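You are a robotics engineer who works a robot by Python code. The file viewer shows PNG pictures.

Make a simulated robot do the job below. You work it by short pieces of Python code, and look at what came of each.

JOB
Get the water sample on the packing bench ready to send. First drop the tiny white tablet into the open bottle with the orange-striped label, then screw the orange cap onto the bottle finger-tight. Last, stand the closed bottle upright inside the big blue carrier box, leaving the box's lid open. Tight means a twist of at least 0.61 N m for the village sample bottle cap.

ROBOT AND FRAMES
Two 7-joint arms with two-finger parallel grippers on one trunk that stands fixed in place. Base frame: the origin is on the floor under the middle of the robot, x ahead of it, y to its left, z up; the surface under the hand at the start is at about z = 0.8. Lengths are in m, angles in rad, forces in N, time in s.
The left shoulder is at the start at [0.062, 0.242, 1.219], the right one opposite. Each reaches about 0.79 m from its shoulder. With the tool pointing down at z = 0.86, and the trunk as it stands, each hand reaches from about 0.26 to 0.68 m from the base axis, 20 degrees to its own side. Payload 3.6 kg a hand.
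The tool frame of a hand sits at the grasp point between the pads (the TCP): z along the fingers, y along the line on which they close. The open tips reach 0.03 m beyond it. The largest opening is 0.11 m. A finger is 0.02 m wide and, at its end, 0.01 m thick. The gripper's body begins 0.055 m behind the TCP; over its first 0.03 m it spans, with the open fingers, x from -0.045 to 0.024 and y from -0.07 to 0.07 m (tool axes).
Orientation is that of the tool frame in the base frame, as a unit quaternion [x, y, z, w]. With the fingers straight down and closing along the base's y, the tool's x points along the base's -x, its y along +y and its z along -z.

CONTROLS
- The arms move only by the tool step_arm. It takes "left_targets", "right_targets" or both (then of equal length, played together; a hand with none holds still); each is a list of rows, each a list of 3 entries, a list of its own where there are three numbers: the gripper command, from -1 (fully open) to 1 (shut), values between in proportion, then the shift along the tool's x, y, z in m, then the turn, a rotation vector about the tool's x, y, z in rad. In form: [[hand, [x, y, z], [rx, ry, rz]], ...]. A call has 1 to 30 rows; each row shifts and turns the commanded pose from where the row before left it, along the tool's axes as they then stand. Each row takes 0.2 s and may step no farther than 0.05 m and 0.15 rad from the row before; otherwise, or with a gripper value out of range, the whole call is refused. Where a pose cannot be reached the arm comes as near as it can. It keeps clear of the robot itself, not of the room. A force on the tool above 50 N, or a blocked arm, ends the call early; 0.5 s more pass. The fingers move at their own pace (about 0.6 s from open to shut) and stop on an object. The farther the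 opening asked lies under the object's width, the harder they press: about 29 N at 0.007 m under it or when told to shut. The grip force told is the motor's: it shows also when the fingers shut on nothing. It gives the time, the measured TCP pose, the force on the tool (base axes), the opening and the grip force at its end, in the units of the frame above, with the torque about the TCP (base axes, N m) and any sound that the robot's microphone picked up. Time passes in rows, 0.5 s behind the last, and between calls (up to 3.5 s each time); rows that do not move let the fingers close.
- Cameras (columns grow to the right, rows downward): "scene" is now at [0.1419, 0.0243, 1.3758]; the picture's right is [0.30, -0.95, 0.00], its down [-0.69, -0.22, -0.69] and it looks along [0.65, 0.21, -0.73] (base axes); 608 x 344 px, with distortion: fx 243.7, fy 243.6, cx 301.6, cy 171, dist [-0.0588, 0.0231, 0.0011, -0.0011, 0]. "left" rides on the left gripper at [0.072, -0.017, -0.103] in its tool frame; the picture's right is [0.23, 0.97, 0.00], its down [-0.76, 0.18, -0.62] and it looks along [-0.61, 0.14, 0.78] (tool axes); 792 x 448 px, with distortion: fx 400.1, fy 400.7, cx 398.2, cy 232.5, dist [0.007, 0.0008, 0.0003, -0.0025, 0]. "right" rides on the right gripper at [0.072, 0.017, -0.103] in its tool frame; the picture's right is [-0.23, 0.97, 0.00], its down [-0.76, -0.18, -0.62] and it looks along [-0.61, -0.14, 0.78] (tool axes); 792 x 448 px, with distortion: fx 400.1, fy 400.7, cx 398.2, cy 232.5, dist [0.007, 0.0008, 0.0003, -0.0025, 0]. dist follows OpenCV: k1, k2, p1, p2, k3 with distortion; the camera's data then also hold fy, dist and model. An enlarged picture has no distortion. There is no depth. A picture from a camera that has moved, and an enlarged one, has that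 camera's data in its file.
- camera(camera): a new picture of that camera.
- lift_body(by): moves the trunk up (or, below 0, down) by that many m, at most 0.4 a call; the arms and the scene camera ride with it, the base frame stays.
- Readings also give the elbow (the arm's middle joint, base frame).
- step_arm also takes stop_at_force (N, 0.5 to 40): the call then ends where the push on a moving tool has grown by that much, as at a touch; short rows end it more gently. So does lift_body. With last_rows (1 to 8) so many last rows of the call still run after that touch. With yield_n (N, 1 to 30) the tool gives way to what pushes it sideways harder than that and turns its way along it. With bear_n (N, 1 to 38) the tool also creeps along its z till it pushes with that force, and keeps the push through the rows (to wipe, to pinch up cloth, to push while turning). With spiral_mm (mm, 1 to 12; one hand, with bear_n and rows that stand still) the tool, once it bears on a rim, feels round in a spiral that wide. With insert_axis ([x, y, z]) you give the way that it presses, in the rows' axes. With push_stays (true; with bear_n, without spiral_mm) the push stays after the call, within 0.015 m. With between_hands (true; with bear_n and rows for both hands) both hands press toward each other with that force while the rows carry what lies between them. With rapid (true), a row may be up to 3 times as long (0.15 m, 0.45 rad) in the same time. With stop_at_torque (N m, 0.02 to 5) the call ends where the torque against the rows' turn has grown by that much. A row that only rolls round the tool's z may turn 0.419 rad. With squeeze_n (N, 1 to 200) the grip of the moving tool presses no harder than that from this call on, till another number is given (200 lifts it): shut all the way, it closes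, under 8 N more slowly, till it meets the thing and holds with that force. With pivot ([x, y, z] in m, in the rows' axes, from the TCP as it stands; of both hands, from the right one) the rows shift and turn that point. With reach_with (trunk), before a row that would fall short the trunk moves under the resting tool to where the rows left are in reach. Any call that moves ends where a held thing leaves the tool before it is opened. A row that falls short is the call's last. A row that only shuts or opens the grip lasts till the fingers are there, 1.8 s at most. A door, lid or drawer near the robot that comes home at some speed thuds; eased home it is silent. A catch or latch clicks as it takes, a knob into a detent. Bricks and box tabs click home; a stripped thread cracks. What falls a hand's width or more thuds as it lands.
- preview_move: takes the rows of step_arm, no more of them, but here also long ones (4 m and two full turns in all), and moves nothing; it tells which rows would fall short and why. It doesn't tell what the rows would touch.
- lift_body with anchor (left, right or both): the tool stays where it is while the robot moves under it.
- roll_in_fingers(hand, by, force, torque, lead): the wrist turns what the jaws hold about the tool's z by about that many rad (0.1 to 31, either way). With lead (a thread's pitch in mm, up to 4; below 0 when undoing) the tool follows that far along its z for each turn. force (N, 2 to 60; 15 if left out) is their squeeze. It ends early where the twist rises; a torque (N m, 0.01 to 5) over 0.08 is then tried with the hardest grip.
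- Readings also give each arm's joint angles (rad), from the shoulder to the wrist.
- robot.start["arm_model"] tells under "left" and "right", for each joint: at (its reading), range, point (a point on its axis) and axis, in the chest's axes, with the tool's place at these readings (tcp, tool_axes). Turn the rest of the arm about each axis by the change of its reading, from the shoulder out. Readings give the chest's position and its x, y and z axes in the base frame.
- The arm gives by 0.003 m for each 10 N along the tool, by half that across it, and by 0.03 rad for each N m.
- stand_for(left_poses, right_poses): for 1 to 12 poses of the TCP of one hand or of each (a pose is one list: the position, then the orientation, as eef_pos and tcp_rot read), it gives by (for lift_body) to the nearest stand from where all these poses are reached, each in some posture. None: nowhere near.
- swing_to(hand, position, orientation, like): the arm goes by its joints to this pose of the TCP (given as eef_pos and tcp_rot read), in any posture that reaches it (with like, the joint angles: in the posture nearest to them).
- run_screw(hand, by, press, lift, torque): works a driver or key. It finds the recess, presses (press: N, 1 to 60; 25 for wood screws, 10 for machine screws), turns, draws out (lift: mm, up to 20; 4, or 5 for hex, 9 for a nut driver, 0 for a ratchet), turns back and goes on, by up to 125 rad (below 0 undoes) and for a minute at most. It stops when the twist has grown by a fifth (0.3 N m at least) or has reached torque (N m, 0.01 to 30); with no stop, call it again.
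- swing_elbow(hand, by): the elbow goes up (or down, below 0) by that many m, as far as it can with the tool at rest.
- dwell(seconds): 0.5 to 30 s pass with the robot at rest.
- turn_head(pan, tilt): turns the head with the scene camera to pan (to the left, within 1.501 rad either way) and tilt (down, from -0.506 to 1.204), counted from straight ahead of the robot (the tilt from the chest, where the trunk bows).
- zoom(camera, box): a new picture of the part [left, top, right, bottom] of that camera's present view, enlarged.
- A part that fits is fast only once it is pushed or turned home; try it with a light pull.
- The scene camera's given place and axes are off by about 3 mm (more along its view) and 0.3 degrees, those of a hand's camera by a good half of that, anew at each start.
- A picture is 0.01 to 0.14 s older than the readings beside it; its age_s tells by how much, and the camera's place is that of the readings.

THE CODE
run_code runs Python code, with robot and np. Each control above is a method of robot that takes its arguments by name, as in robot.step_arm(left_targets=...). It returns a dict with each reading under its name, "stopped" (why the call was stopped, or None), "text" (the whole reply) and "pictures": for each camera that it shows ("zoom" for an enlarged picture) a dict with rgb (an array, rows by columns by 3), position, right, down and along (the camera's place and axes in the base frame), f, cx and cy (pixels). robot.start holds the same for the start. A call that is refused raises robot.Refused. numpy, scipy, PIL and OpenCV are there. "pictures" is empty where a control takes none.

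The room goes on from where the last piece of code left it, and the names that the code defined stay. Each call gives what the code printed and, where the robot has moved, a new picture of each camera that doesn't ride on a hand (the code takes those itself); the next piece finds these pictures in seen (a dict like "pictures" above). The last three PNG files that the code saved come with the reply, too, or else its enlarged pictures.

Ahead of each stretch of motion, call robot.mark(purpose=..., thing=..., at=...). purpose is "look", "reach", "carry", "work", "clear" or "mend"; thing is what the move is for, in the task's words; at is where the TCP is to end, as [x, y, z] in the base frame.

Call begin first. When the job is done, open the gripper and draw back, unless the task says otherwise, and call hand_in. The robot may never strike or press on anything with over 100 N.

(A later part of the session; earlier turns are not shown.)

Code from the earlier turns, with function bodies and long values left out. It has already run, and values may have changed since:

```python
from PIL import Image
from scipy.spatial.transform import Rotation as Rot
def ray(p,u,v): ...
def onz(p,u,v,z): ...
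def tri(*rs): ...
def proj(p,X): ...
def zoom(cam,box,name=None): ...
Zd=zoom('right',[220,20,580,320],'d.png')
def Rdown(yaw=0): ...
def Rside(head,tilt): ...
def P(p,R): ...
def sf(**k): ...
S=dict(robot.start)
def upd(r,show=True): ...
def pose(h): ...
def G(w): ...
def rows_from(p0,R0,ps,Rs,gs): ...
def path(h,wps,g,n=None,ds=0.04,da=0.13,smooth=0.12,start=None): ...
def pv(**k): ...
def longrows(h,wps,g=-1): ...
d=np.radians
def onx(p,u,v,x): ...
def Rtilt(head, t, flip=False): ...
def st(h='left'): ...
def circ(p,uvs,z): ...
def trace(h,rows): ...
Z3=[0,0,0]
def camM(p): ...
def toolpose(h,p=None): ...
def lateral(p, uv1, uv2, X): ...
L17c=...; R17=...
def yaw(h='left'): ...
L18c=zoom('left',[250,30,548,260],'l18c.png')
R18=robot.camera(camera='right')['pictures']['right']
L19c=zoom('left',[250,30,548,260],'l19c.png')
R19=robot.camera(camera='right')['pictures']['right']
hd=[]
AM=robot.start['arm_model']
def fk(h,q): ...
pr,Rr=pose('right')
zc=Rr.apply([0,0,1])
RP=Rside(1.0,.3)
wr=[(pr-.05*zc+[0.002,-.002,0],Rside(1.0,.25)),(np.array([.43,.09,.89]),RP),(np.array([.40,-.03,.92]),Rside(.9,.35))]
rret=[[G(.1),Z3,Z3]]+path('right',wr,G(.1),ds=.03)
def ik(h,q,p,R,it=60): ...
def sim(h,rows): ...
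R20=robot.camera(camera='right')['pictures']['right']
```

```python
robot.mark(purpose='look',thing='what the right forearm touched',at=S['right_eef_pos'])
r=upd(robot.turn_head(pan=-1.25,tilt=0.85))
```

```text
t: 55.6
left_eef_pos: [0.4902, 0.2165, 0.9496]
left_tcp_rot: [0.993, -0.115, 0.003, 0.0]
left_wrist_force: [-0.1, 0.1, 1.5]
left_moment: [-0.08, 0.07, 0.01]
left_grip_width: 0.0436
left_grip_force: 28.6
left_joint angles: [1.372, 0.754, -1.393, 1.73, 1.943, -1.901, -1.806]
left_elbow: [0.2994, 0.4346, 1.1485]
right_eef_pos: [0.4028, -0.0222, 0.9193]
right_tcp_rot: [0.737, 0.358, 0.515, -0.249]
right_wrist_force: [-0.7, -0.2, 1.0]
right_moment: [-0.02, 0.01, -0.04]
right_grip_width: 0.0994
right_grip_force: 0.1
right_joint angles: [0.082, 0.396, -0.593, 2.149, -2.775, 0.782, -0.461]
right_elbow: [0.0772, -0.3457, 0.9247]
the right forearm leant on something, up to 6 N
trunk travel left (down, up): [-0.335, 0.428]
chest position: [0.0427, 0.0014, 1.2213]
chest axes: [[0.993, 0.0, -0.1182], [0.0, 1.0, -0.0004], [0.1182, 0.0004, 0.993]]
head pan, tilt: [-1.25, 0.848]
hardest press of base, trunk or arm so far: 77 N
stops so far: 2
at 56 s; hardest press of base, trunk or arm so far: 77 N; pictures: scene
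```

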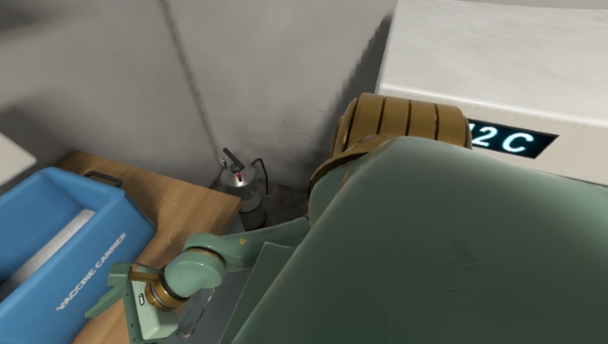

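```python
rows=path('right',[([.415,.032,.905],Rside(.95,.325))],G(.1),n=3)
q=pv(right_targets=rows)
robot.mark(purpose='mend',thing='right arm off the fridge',at=[.415,.032,.905])
r=upd(robot.step_arm(right_targets=rows),False);st('right');print(S['right_elbow'])
r=upd(robot.turn_head(pan=0.1,tilt=0.75))
```

```text
every row is in reach
{'right_eef_pos': [0.4137, 0.0318, 0.9043], 'right_tcp_rot': [0.721, 0.37, 0.52, -0.269], 'right_wrist_force': [-0.3, 1.2, -0.4], 'right_moment': [0.01, 0.03, -0.02], 'right_grip_width': 0.0994, 'right_grip_force': 0.0, 'right_joint angles': [0.162, 0.267, -0.684, 1.986, -2.766, 0.723, -0.506], 'right_mean force': [-0.88, -0.34, 1.0], "right joints allow a turn about the tool's z of": [1.047, -2.793]} None t 56.7
  >> the right forearm leant on something, up to 6 N
  >> hardest press of base, trunk or arm so far: 77 N
  >> stops so far: 2
[0.0999, -0.3061, 0.9157]
t: 58.6
left_eef_pos: [0.4901, 0.2164, 0.9497]
left_tcp_rot: [0.993, -0.115, 0.003, -0.001]
left_wrist_force: [1.5, -0.7, 1.3]
left_moment: [-0.02, 0.0, 0.03]
left_grip_width: 0.0436
left_grip_force: 28.5
left_joint angles: [1.372, 0.754, -1.393, 1.73, 1.943, -1.901, -1.806]
left_elbow: [0.2994, 0.4346, 1.1485]
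right_eef_pos: [0.4134, 0.0319, 0.9038]
right_tcp_rot: [0.721, 0.371, 0.519, -0.269]
right_wrist_force: [-0.2, 0.9, -0.4]
right_moment: [0.02, 0.02, 0.05]
right_grip_width: 0.0994
right_grip_force: 0.0
right_joint angles: [0.161, 0.267, -0.684, 1.986, -2.766, 0.723, -0.506]
right_elbow: [0.0964, -0.3079, 0.9144]
trunk travel left (down, up): [-0.335, 0.428]
chest position: [0.0426, 0.0009, 1.2213]
chest axes: [[0.993, 0.0, -0.1181], [0.0, 1.0, 0.0], [0.1181, 0.0, 0.993]]
head pan, tilt: [0.099, 0.75]
hardest press of base, trunk or arm so far: 77 N
stops so far: 2
at 59 s; hardest press of base, trunk or arm so far: 77 N; pictures: scene
```

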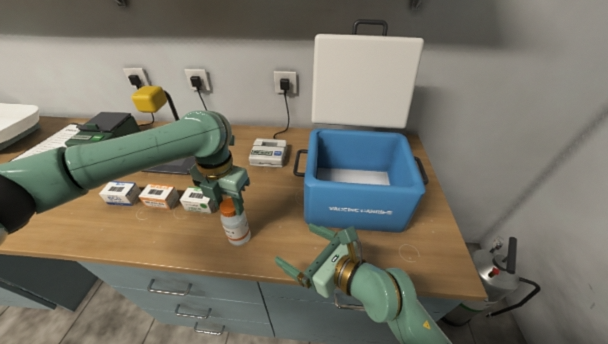

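```python
sc=seen['scene'];print({k:v for k,v in sc.items() if k!='rgb'})
Zt=zoom('scene',[280,0,480,113],'zt.png')
Zu=zoom('scene',[280,110,480,240],'zu.png')
print('bench back',onz(sc,250,124,.8),onz(sc,415,131,.8))
xw=onz(sc,250,124,.8)[0]
print([onx(sc,*uv,xw) for uv in[(250,36),(414,5),(122,4),(300,0)]])
print([onx(sc,300,0,x) for x in(.5,.6,.7,.8)])
print('lid',[onx(sc,*uv,x) for uv,x in[((313,122),.79),((405,127),.79),((315,35),.82),((422,40),.82)]])
```

```text
{'position': array([0.1478, 0.0083, 1.382 ]), 'right': array([ 0.0996, -0.995 ,  0.    ]), 'down': array([-0.6784, -0.0679, -0.7316]), 'along': array([ 0.7279,  0.0729, -0.6818]), 'f': 243.7, 'cx': 301.6, 'cy': 171.0, 'fy': 243.6, 'dist': array([-0.0588,  0.0231,  0.0011, -0.0011,  0.    ]), 'model': 'radial', 'age_s': 0.118}
bench back [1.0514 0.3291 0.8   ] [ 1.0715 -0.3931  0.8   ]
[array([1.0514, 0.2783, 1.1597]), array([ 1.0514, -0.2472,  1.2627]), array([1.0514, 0.7096, 1.2544]), array([1.0514, 0.1034, 1.2675])]
[array([0.5   , 0.0454, 1.3374]), array([0.6   , 0.0559, 1.3247]), array([0.7   , 0.0664, 1.312 ]), array([0.8   , 0.0769, 1.2994])]
lid [array([0.79  , 0.0377, 0.9875]), array([ 0.79  , -0.2376,  0.989 ]), array([0.82  , 0.0416, 1.2226]), array([ 0.82  , -0.2223,  1.221 ])]
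at 59 s; hardest press of base, trunk or arm so far: 77 N; pictures: zt.png, zu.png
```

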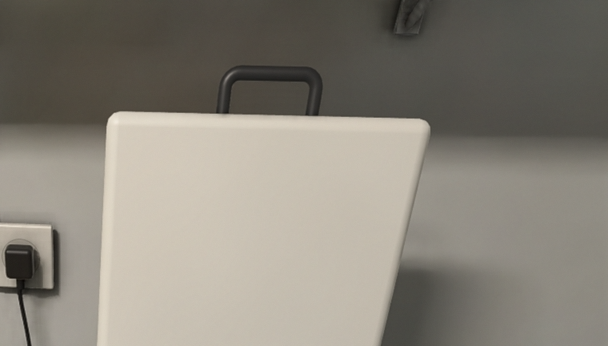

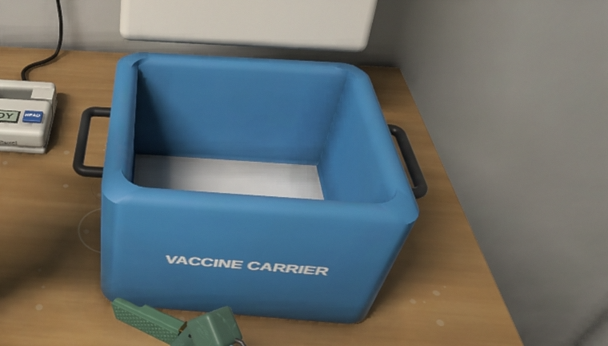

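```python
print('floor',tri(ray(Zu,134,154),ray(Zd,533,267)),tri(ray(Zu,317,165),ray(Zd,308,308)))
print('rim',[onz(Zu,*uv,.978) for uv in[(133,184),(392,200),(137,60),(352,70),(101,200),(418,220)]])
pl,Rl=pose('left')
C=pl+Rl.apply([0,0,.024]);print(C)
h0=d(yaw()-180)
for t in(20,25):
    R1_=Rtilt(h0,d(t),True);R2_=Rtilt(-.55,d(t),True)
    T=lambda c,R:np.array(c)-R.apply([0,0,.022])
    rg=path('left',[(T(C,R1_),R1_)],G(.056),n=3)
    wp=[(T(C+[0,0,.14],R1_),R1_),(T([.515,.16,1.14],R1_),R1_),(T([.635,-.055,1.145],R2_),R2_),(T([.635,-.055,.96],R2_),R2_)]
    rc=path('left',wp,1,ds=.035,start=(T(C,R1_),R1_))
    print(t,len(rc));pv(left_targets=rg+rc);sim('left',rg+rc)
```

```text
floor (array([0.7607, 0.0172, 0.8279]), [0.0002722874270938324, 0.00027228742709384035]) (array([ 0.752 , -0.2129,  0.8379]), [0.0011662846075688493, 0.0011662846075687274])
rim [array([0.5541, 0.0137, 0.978 ]), array([ 0.5569, -0.2159,  0.978 ]), array([0.755 , 0.0202, 0.978 ]), array([ 0.7591, -0.2205,  0.978 ]), array([0.5312, 0.0408, 0.978 ]), array([ 0.5347, -0.2323,  0.978 ])]
[0.4902 0.2164 0.9257]
20 21
every row is in reach
[0.486 0.217 0.948] [ 1.32  0.81 -1.36  1.84  1.8  -1.81 -1.81] elbow [0.284 0.449 1.141] wr [0.464 0.222 1.136] 0.0
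[0.484 0.218 0.947] [ 1.27  0.86 -1.33  1.93  1.65 -1.71 -1.8 ] elbow [0.27  0.461 1.135] wr [0.441 0.228 1.132] 0.0
[0.481 0.218 0.946] [ 1.21  0.91 -1.31  2.02  1.48 -1.62 -1.8 ] elbow [0.255 0.472 1.128] wr [0.418 0.233 1.124] 0.0
[0.481 0.218 0.966] [ 1.26  0.92 -1.3   2.04  1.55 -1.67 -1.77] elbow [0.257 0.474 1.138] wr [0.418 0.233 1.145] 0.0
[0.481 0.218 0.996] [ 1.33  0.93 -1.28  2.06  1.64 -1.73 -1.74] elbow [0.261 0.475 1.153] wr [0.418 0.233 1.174] 0.0
[0.481 0.218 1.029] [ 1.41  0.93 -1.27  2.07  1.75 -1.8  -1.71] elbow [0.265 0.476 1.169] wr [0.418 0.233 1.208] 0.0
[0.482 0.217 1.062] [ 1.49  0.92 -1.26  2.07  1.86 -1.87 -1.68] elbow [0.27  0.474 1.186] wr [0.419 0.232 1.24 ] 0.0
[0.485 0.209 1.092] [ 1.57  0.89 -1.26  2.04  1.96 -1.93 -1.64] elbow [0.28  0.467 1.203] wr [0.422 0.224 1.27 ] 0.0
[0.492 0.193 1.119] [ 1.65  0.82 -1.27  1.98  2.04 -1.99 -1.59] elbow [0.295 0.452 1.22 ] wr [0.429 0.208 1.297] 0.0
[0.502 0.172 1.142] [ 1.72  0.74 -1.28  1.91  2.09 -2.03 -1.56] elbow [0.31  0.432 1.236] wr [0.439 0.187 1.321] 0.0
[0.514 0.149 1.156] [ 1.76  0.65 -1.28  1.83  2.11 -2.04 -1.56] elbow [0.326 0.41  1.245] wr [0.451 0.165 1.335] 0.0
[0.529 0.121 1.161] [ 1.76  0.56 -1.28  1.73  2.1  -2.04 -1.61] elbow [0.34  0.383 1.247] wr [0.467 0.14  1.339] 0.0
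[0.546 0.092 1.161] [ 1.75  0.45 -1.27  1.61  2.06 -2.04 -1.67] elbow [0.354 0.354 1.246] wr [0.484 0.113 1.34 ] 0.0
[0.562 0.063 1.162] [ 1.74  0.35 -1.25  1.48  2.03 -2.03 -1.75] elbow [0.364 0.323 1.245] wr [0.502 0.087 1.341] 0.0
[0.578 0.034 1.163] [ 1.74  0.24 -1.24  1.34  1.99 -2.01 -1.84] elbow [0.371 0.289 1.244] wr [0.519 0.061 1.341] 0.0001
[0.595 0.005 1.163] [ 1.74  0.12 -1.21  1.17  1.94 -1.99 -1.95] elbow [0.374 0.253 1.245] wr [0.537 0.034 1.342] 0.0
[ 0.611 -0.023  1.164] [ 1.75 -0.01 -1.19  0.96  1.89 -1.95 -2.09] elbow [0.372 0.213 1.249] wr [0.554 0.008 1.342] 0.0
[ 0.623 -0.044  1.155] [ 1.75 -0.11 -1.17  0.78  1.83 -1.89 -2.24] elbow [0.368 0.181 1.25 ] wr [ 0.568 -0.01   1.334] 0.0
[ 0.627 -0.051  1.13 ] [ 1.71 -0.13 -1.19  0.76  1.78 -1.83 -2.27] elbow [0.367 0.175 1.237] wr [ 0.572 -0.017  1.308] 0.0001
[ 0.627 -0.051  1.096] [ 1.65 -0.11 -1.21  0.81  1.72 -1.77 -2.27] elbow [0.369 0.181 1.217] wr [ 0.572 -0.017  1.275] 0.0001
[ 0.627 -0.051  1.063] [ 1.59 -0.1  -1.24  0.83  1.67 -1.71 -2.29] elbow [0.369 0.185 1.198] wr [ 0.572 -0.017  1.242] 0.0001
[ 0.627 -0.051  1.03 ] [ 1.53 -0.09 -1.26  0.84  1.61 -1.64 -2.32] elbow [0.368 0.186 1.18 ] wr [ 0.571 -0.017  1.208] 0.0001
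[ 0.627 -0.051  1.001] [ 1.49 -0.09 -1.28  0.82  1.57 -1.58 -2.35] elbow [0.365 0.185 1.166] wr [ 0.571 -0.017  1.179] 0.0001
[ 0.627 -0.051  0.98 ] [ 1.45 -0.1  -1.29  0.8   1.53 -1.53 -2.37] elbow [0.363 0.183 1.156] wr [ 0.572 -0.017  1.158] 0.0
25 21
every row is in reach
[0.486 0.217 0.948] [ 1.31  0.82 -1.35  1.86  1.76 -1.79 -1.81] elbow [0.281 0.452 1.139] wr [0.458 0.223 1.136] 0.0
[0.483 0.218 0.946] [ 1.24  0.89 -1.32  1.98  1.56 -1.67 -1.8 ] elbow [0.262 0.467 1.131] wr [0.429 0.23  1.128] 0.0
[0.48  0.219 0.945] [ 1.17  0.95 -1.29  2.08  1.35 -1.55 -1.79] elbow [0.243 0.479 1.124] wr [0.402 0.237 1.117] 0.0001
[0.48  0.219 0.966] [ 1.21  0.96 -1.28  2.1   1.42 -1.6  -1.77] elbow [0.246 0.481 1.133] wr [0.402 0.237 1.138] 0.0
[0.48  0.219 0.995] [ 1.28  0.96 -1.26  2.12  1.52 -1.66 -1.74] elbow [0.25  0.483 1.147] wr [0.402 0.237 1.167] 0.0
[0.48  0.219 1.028] [ 1.36  0.97 -1.24  2.14  1.63 -1.73 -1.71] elbow [0.254 0.483 1.163] wr [0.402 0.237 1.2  ] 0.0
[0.48  0.217 1.061] [ 1.44  0.96 -1.23  2.14  1.75 -1.8  -1.68] elbow [0.26  0.482 1.179] wr [0.402 0.236 1.233] 0.0
[0.484 0.209 1.091] [ 1.53  0.92 -1.22  2.11  1.85 -1.87 -1.64] elbow [0.271 0.475 1.195] wr [0.406 0.228 1.263] 0.0
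[0.491 0.193 1.118] [ 1.61  0.86 -1.23  2.06  1.93 -1.93 -1.59] elbow [0.287 0.46  1.211] wr [0.413 0.212 1.29 ] 0.0
[0.5   0.173 1.141] [ 1.68  0.77 -1.24  1.99  1.98 -1.98 -1.55] elbow [0.304 0.441 1.226] wr [0.422 0.191 1.313] 0.0
[0.512 0.149 1.156] [ 1.72  0.69 -1.25  1.91  2.01 -2.   -1.55] elbow [0.32  0.418 1.236] wr [0.434 0.169 1.328] 0.0
[0.527 0.122 1.16 ] [ 1.72  0.59 -1.24  1.81  1.99 -2.   -1.6 ] elbow [0.336 0.393 1.237] wr [0.451 0.145 1.332] 0.0
[0.544 0.093 1.161] [ 1.71  0.49 -1.24  1.7   1.96 -1.98 -1.66] elbow [0.35  0.365 1.236] wr [0.468 0.119 1.333] 0.0
[0.56  0.064 1.161] [ 1.71  0.39 -1.23  1.58  1.92 -1.97 -1.74] elbow [0.361 0.335 1.234] wr [0.486 0.093 1.334] 0.0
[0.577 0.035 1.162] [ 1.7   0.28 -1.21  1.45  1.88 -1.95 -1.83] elbow [0.369 0.303 1.233] wr [0.504 0.068 1.334] 0.0001
[0.593 0.006 1.163] [ 1.7   0.17 -1.19  1.29  1.84 -1.92 -1.93] elbow [0.374 0.269 1.234] wr [0.522 0.042 1.335] 0.0001
[ 0.609 -0.023  1.163] [ 1.71  0.06 -1.17  1.11  1.8  -1.88 -2.06] elbow [0.375 0.233 1.237] wr [0.54  0.017 1.335] 0.0
[ 0.621 -0.043  1.154] [ 1.7  -0.03 -1.16  0.96  1.75 -1.83 -2.18] elbow [0.373 0.206 1.236] wr [ 0.553 -0.002  1.326] 0.0
[ 0.625 -0.05   1.129] [ 1.66 -0.05 -1.17  0.94  1.69 -1.77 -2.21] elbow [0.372 0.2   1.222] wr [ 0.557 -0.008  1.301] 0.0
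[ 0.625 -0.05   1.096] [ 1.6  -0.03 -1.2   0.98  1.63 -1.71 -2.22] elbow [0.372 0.205 1.203] wr [ 0.557 -0.008  1.268] 0.0
[ 0.625 -0.05   1.062] [ 1.54 -0.02 -1.22  1.    1.57 -1.65 -2.24] elbow [0.371 0.208 1.184] wr [ 0.557 -0.008  1.235] 0.0
[ 0.625 -0.05   1.029] [ 1.49 -0.02 -1.24  0.99  1.52 -1.58 -2.26] elbow [0.369 0.209 1.166] wr [ 0.557 -0.008  1.201] 0.0
[ 0.625 -0.05   1.   ] [ 1.44 -0.02 -1.26  0.98  1.46 -1.52 -2.29] elbow [0.366 0.208 1.151] wr [ 0.557 -0.008  1.172] 0.0
[ 0.625 -0.05   0.979] [ 1.41 -0.03 -1.28  0.96  1.43 -1.47 -2.32] elbow [0.363 0.206 1.141] wr [ 0.557 -0.008  1.151] 0.0
at 59 s; hardest press of base, trunk or arm so far: 77 N; pictures: scene
```

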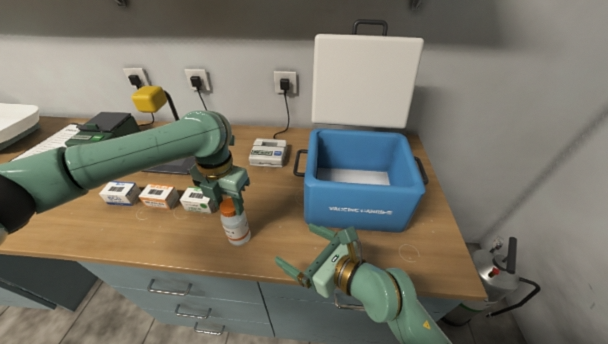

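```python
R1_=Rtilt(h0,d(25),True);R2_=Rtilt(-.55,d(25),True)
robot.mark(purpose='reach',thing='closed bottle',at=[float(v) for v in T(C,R1_)])
rg=[[G(.058),Z3,Z3]]+path('left',[(T(C,R1_),R1_)],G(.058),n=5)
r=upd(robot.step_arm(left_targets=rg),False);st();print(T(C,R1_))
L21=zoom('left',[230,60,570,300],'l21.png');print(toolpose('left',L21)[0])
Zx=zoom('scene',[185,170,295,250],'zx.png')
```

```text
{'left_eef_pos': [0.481, 0.2177, 0.9452], 'left_tcp_rot': [0.97, -0.112, 0.215, 0.026], 'left_wrist_force': [0.1, -0.2, -0.1], 'left_moment': [-0.03, -0.02, -0.01], 'left_grip_width': 0.0576, 'left_grip_force': 0.1, 'left_joint angles': [1.168, 0.948, -1.292, 2.077, 1.354, -1.545, -1.789], "left joints allow a turn about the tool's z of": [1.222, -4.887], 'left_mean force': [0.14, 0.25, 0.09]} None t 60.6
  >> hardest press of base, trunk or arm so far: 77 N
  >> stops so far: 2
[0.4812 0.2186 0.9456]
[0.4796 0.2182 0.9451]
at 61 s; hardest press of base, trunk or arm so far: 77 N; pictures: scene, l21.png, zx.png
```

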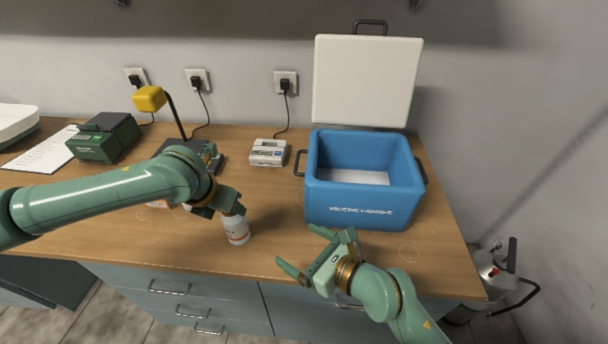

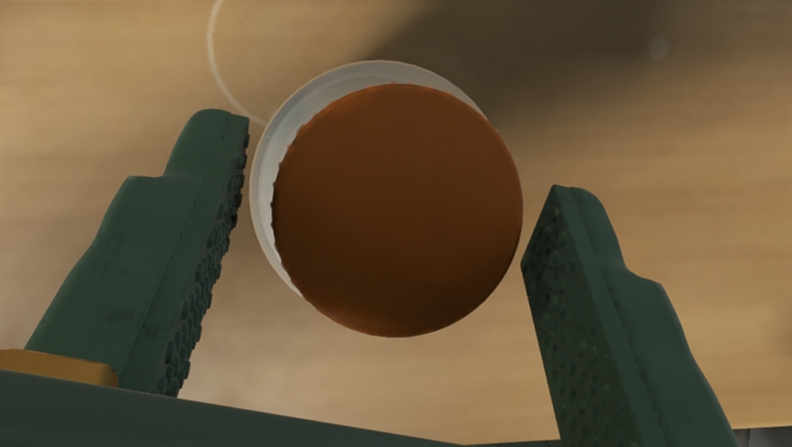

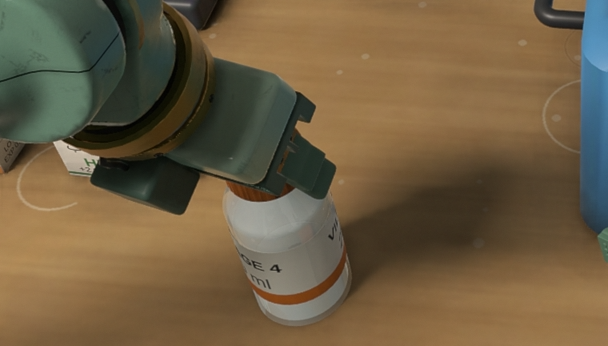

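```python
pl,Rl=pose('left')
c=circ(L21,[(272,208),(308,120),(398,83),(487,120),(523,210),(486,300),(396,337),(308,301)],.934)
off=Rl.inv().apply(np.r_[c[:2],.9257]-pl);print(c,off)
dy=float(off[1]-.0011)
r=upd(robot.step_arm(left_targets=[[G(.051),[0,dy,0],Z3],[1,Z3,Z3]]),False);st()
L22=zoom('left',[230,60,570,300],'l22.png')
```

```text
[0.4905 0.2146 0.934  0.023  0.0001] [0.0008 0.0008 0.0219]
{'left_eef_pos': [0.481, 0.2179, 0.9448], 'left_tcp_rot': [0.969, -0.113, 0.216, 0.026], 'left_wrist_force': [0.0, -0.7, -0.4], 'left_moment': [-0.01, 0.0, 0.03], 'left_grip_width': 0.0438, 'left_grip_force': 28.7, 'left_joint angles': [1.166, 0.948, -1.292, 2.079, 1.351, -1.545, -1.787], "left joints allow a turn about the tool's z of": [1.222, -4.887], 'left_mean force': [0.14, 0.25, 0.09]} None t 62.3
  >> hardest press of base, trunk or arm so far: 77 N
  >> stops so far: 2
at 62 s; hardest press of base, trunk or arm so far: 77 N; pictures: scene, l22.png
```

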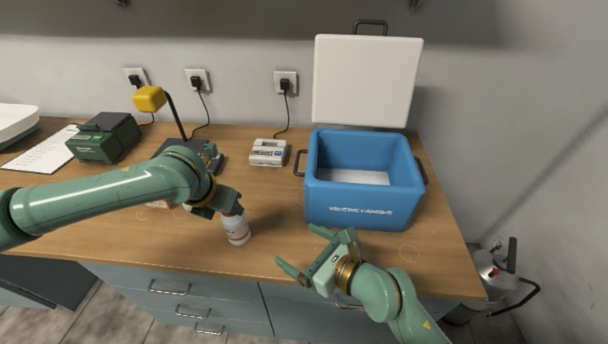

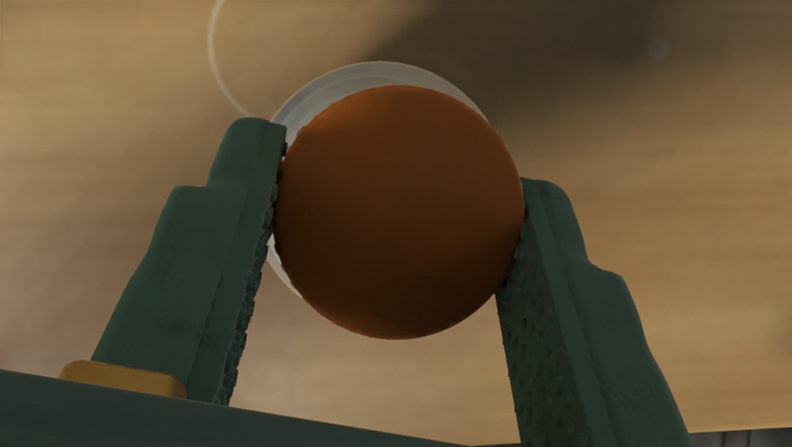

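```python
dest=np.array([.636,-.058])
robot.mark(purpose='carry',thing='closed bottle',at=[float(v) for v in T([*dest,.958],R2_)])
wp=[(T(C+[0,0,.14],R1_),R1_),(T([.515,.16,1.14],R1_),R1_),(T([*dest,1.14],R2_),R2_)]
rc=path('left',wp,1,ds=.03)
q=pv(left_targets=rc)
if 'every row' in q['text']:
    r=upd(robot.step_arm(left_targets=rc),False);st();print(S['left_elbow'])
    L23=robot.camera(camera='left')['pictures']['left'];Image.fromarray(L23['rgb']).save('l23.png')
    L23z=zoom('left',[230,60,570,300],'l23z.png')
    Zx=zoom('scene',[260,60,480,220],'zx.png')
```

```text
every row is in reach
{'left_eef_pos': [0.6292, -0.052, 1.16], 'left_tcp_rot': [0.94, -0.264, 0.209, 0.058], 'left_wrist_force': [0.0, 0.2, -2.4], 'left_moment': [0.03, 0.01, -0.01], 'left_grip_width': 0.0438, 'left_grip_force': 28.5, 'left_joint angles': [1.73, -0.082, -1.161, 0.873, 1.74, -1.806, -2.224], "left joints allow a turn about the tool's z of": [0.698, -5.585], 'left_mean force': [0.14, 0.25, 0.09]} None t 66.5
  >> hardest press of base, trunk or arm so far: 77 N
  >> stops so far: 2
[0.3702, 0.1892, 1.245]
at 67 s; hardest press of base, trunk or arm so far: 77 N; pictures: scene, l23.png, l23z.png, zx.png
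```

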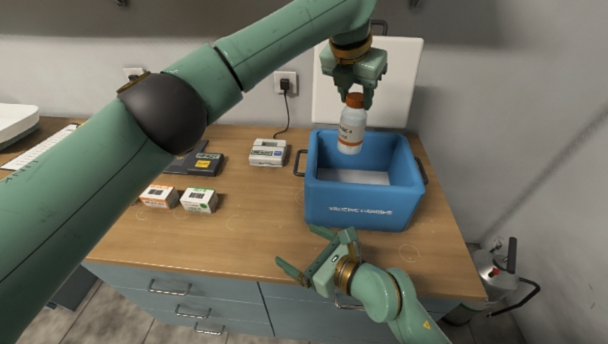

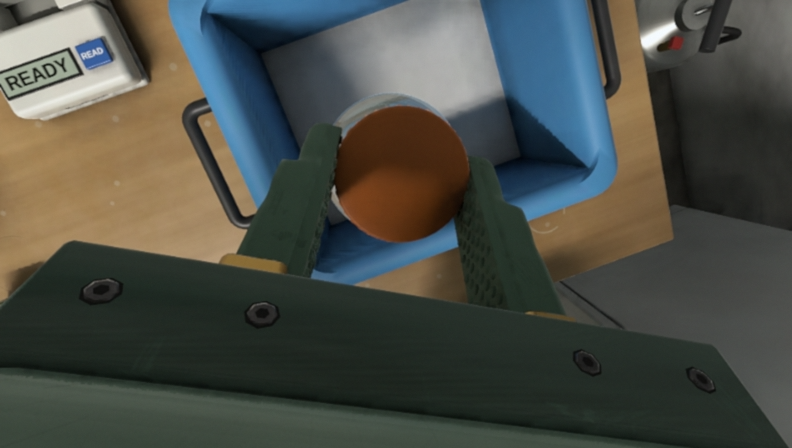

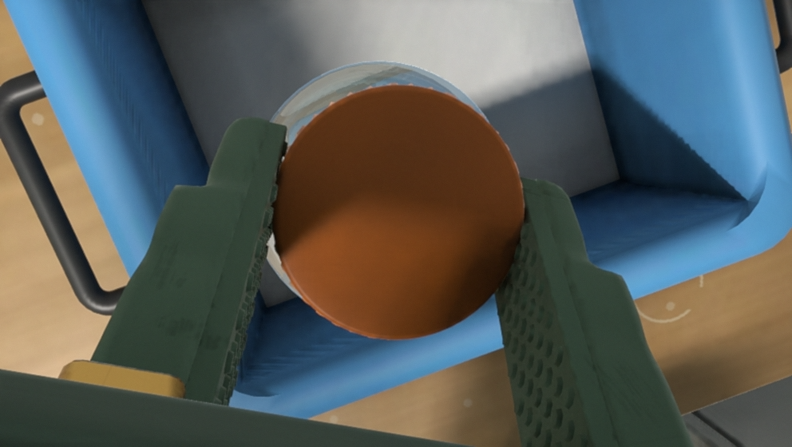

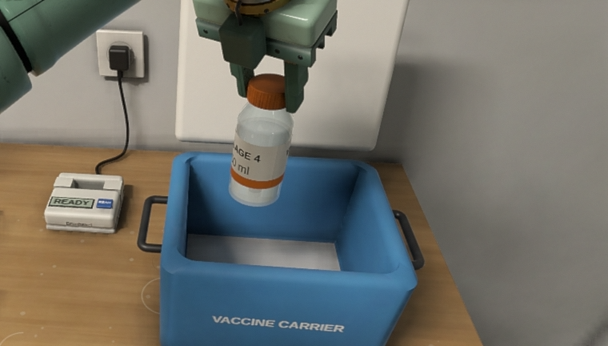

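```python
print('floor',tri(ray(L23,261,53),ray(Zd,533,267),ray(Zu,134,154)))
print([onz(L23z,*uv,.83) for uv in[(620,180),(266,307)]])
rc=path('left',[(T([*dest,.977],R2_),R2_)],1,ds=.03,start=(T([*dest,1.14],R2_),R2_))
r=upd(robot.step_arm(left_targets=rc),False);st()
if not S['stopped']:
    dn=[float(v) for v in R2_.inv().apply([0,0,-1])]
    rows=[[1,[.004*v for v in dn],Z3]]*3+[[1,[.002*v for v in dn],Z3]]*11
    r=upd(robot.step_arm(left_targets=rows,stop_at_force=4),False);st()
L24=robot.camera(camera='left')['pictures']['left'];Image.fromarray(L24['rgb']).save('l24.png')
Zx=zoom('scene',[260,90,480,230],'zx.png')
```

```text
floor (array([0.7623, 0.0168, 0.826 ]), [0.001101301916152191, 0.0005234039513529715, 0.0008044637526575387])
[array([ 0.5674, -0.2164,  0.83  ]), array([0.5692, 0.0164, 0.83  ])]
{'left_eef_pos': [0.6268, -0.0545, 0.996], 'left_tcp_rot': [0.94, -0.264, 0.209, 0.058], 'left_wrist_force': [-0.3, 0.5, -2.2], 'left_moment': [0.03, -0.01, 0.02], 'left_grip_width': 0.0438, 'left_grip_force': 28.9, 'left_joint angles': [1.433, -0.035, -1.258, 0.96, 1.445, -1.511, -2.299], "left joints allow a turn about the tool's z of": [0.698, -5.411], 'left_mean force': [0.14, 0.25, 0.09]} None t 68.3
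  >> hardest press of base, trunk or arm so far: 77 N
  >> stops so far: 2
{'left_eef_pos': [0.6276, -0.0536, 0.9699], 'left_tcp_rot': [0.94, -0.264, 0.209, 0.058], 'left_wrist_force': [0.4, 0.2, -1.8], 'left_moment': [-0.01, 0.02, 0.02], 'left_grip_width': 0.0438, 'left_grip_force': 29.0, 'left_joint angles': [1.389, -0.04, -1.271, 0.935, 1.4, -1.452, -2.332], "left joints allow a turn about the tool's z of": [0.524, -5.585], 'left_mean force': [0.14, 0.25, 0.09]} stopped in row 13 (left hand): the force on the tool changed by as much as was asked; the commanded pose now lies on the row's line, as far along as the tool got t 71.4
  >> hardest press of base, trunk or arm so far: 77 N
  >> stops so far: 2
  >> stopped in row 13 (left hand): the force on the tool changed by as much as was asked; the commanded pose now lies on the row's line, as far along as the tool got
at 71 s; hardest press of base, trunk or arm so far: 77 N; pictures: scene, l24.png, zx.png
```

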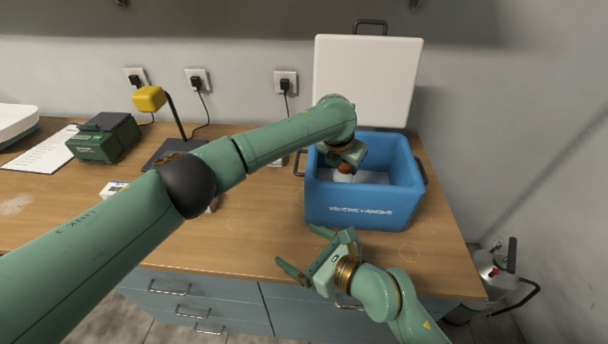

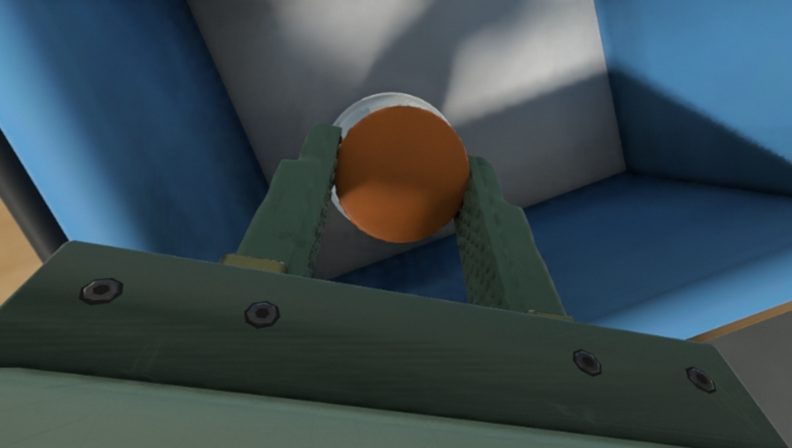

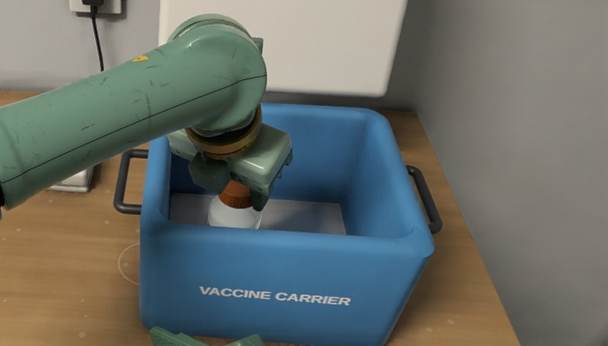

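```python
pl,Rl=pose('left')
end=np.array([.53,.10,1.13])
robot.mark(purpose='clear',thing='closed bottle',at=[float(v) for v in end])
rows=[[1,[.0006*v for v in dn],Z3],[G(.052),Z3,Z3],[G(.064),Z3,Z3]]+path('left',[(pl+[-.006,.004,.07],R2_),([.60,-.02,1.10],R2_),(end,R2_)],G(.064),ds=.03)
q=pv(left_targets=rows)
if 'every row' in q['text']:
    r=upd(robot.step_arm(left_targets=rows))
    L25=robot.camera(camera='left')['pictures']['left'];Image.fromarray(L25['rgb']).save('l25.png')
    Zx=zoom('scene',[300,130,400,200],'zx.png')
    print(proj(Zx,[[.6355,-.0585,.959]]))
    Zy=zoom('scene',[60,20,480,290],'zy.png')
```

```text
every row is in reach
t: 74.8
left_eef_pos: [0.5318, 0.0998, 1.1301]
left_tcp_rot: [0.94, -0.263, 0.21, 0.058]
left_wrist_force: [-0.5, 0.2, -0.1]
left_moment: [-0.01, -0.01, -0.03]
left_grip_width: 0.0645
left_grip_force: 0.1
left_joint angles: [1.571, 0.557, -1.152, 1.798, 1.909, -1.93, -1.901]
left_elbow: [0.3415, 0.3831, 1.1983]
right_eef_pos: [0.4141, 0.0321, 0.9034]
right_tcp_rot: [0.721, 0.371, 0.519, -0.269]
right_wrist_force: [0.2, -0.2, -0.2]
right_moment: [0.02, 0.0, -0.01]
right_grip_width: 0.0994
right_grip_force: 0.1
right_joint angles: [0.162, 0.267, -0.684, 1.986, -2.766, 0.721, -0.506]
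right_elbow: [0.0964, -0.3079, 0.9144]
left joints allow a turn about the tool's z of: [1.222, -5.585]
trunk travel left (down, up): [-0.335, 0.428]
chest position: [0.0425, 0.0011, 1.2213]
chest axes: [[0.993, -0.0001, -0.118], [0.0, 1.0, -0.0002], [0.118, 0.0002, 0.993]]
head pan, tilt: [0.099, 0.75]
hardest press of base, trunk or arm so far: 77 N
stops so far: 2
[[279.293  171.2452]]
at 75 s; hardest press of base, trunk or arm so far: 77 N; pictures: scene, l25.png, zx.png, zy.png
```

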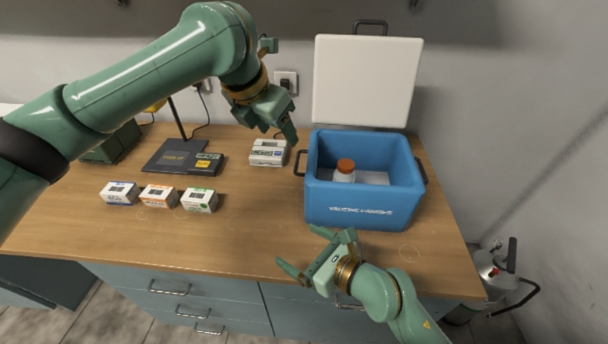

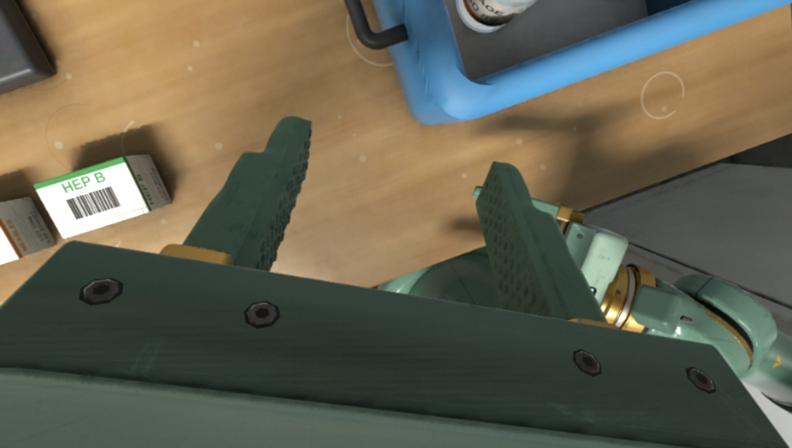

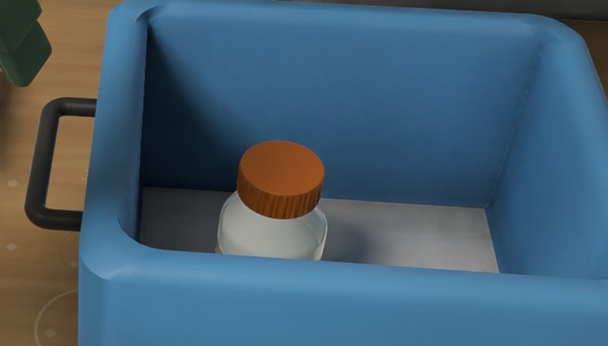

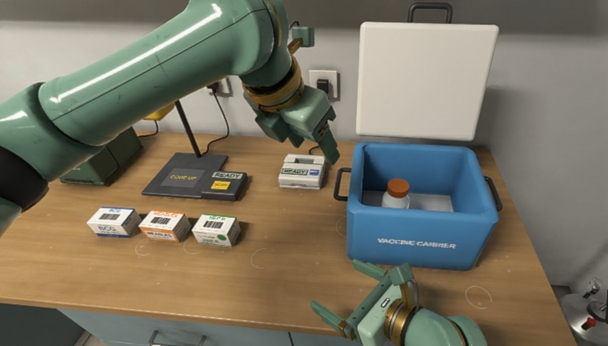

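Request:
hand_in()

```text
Handed in.
```

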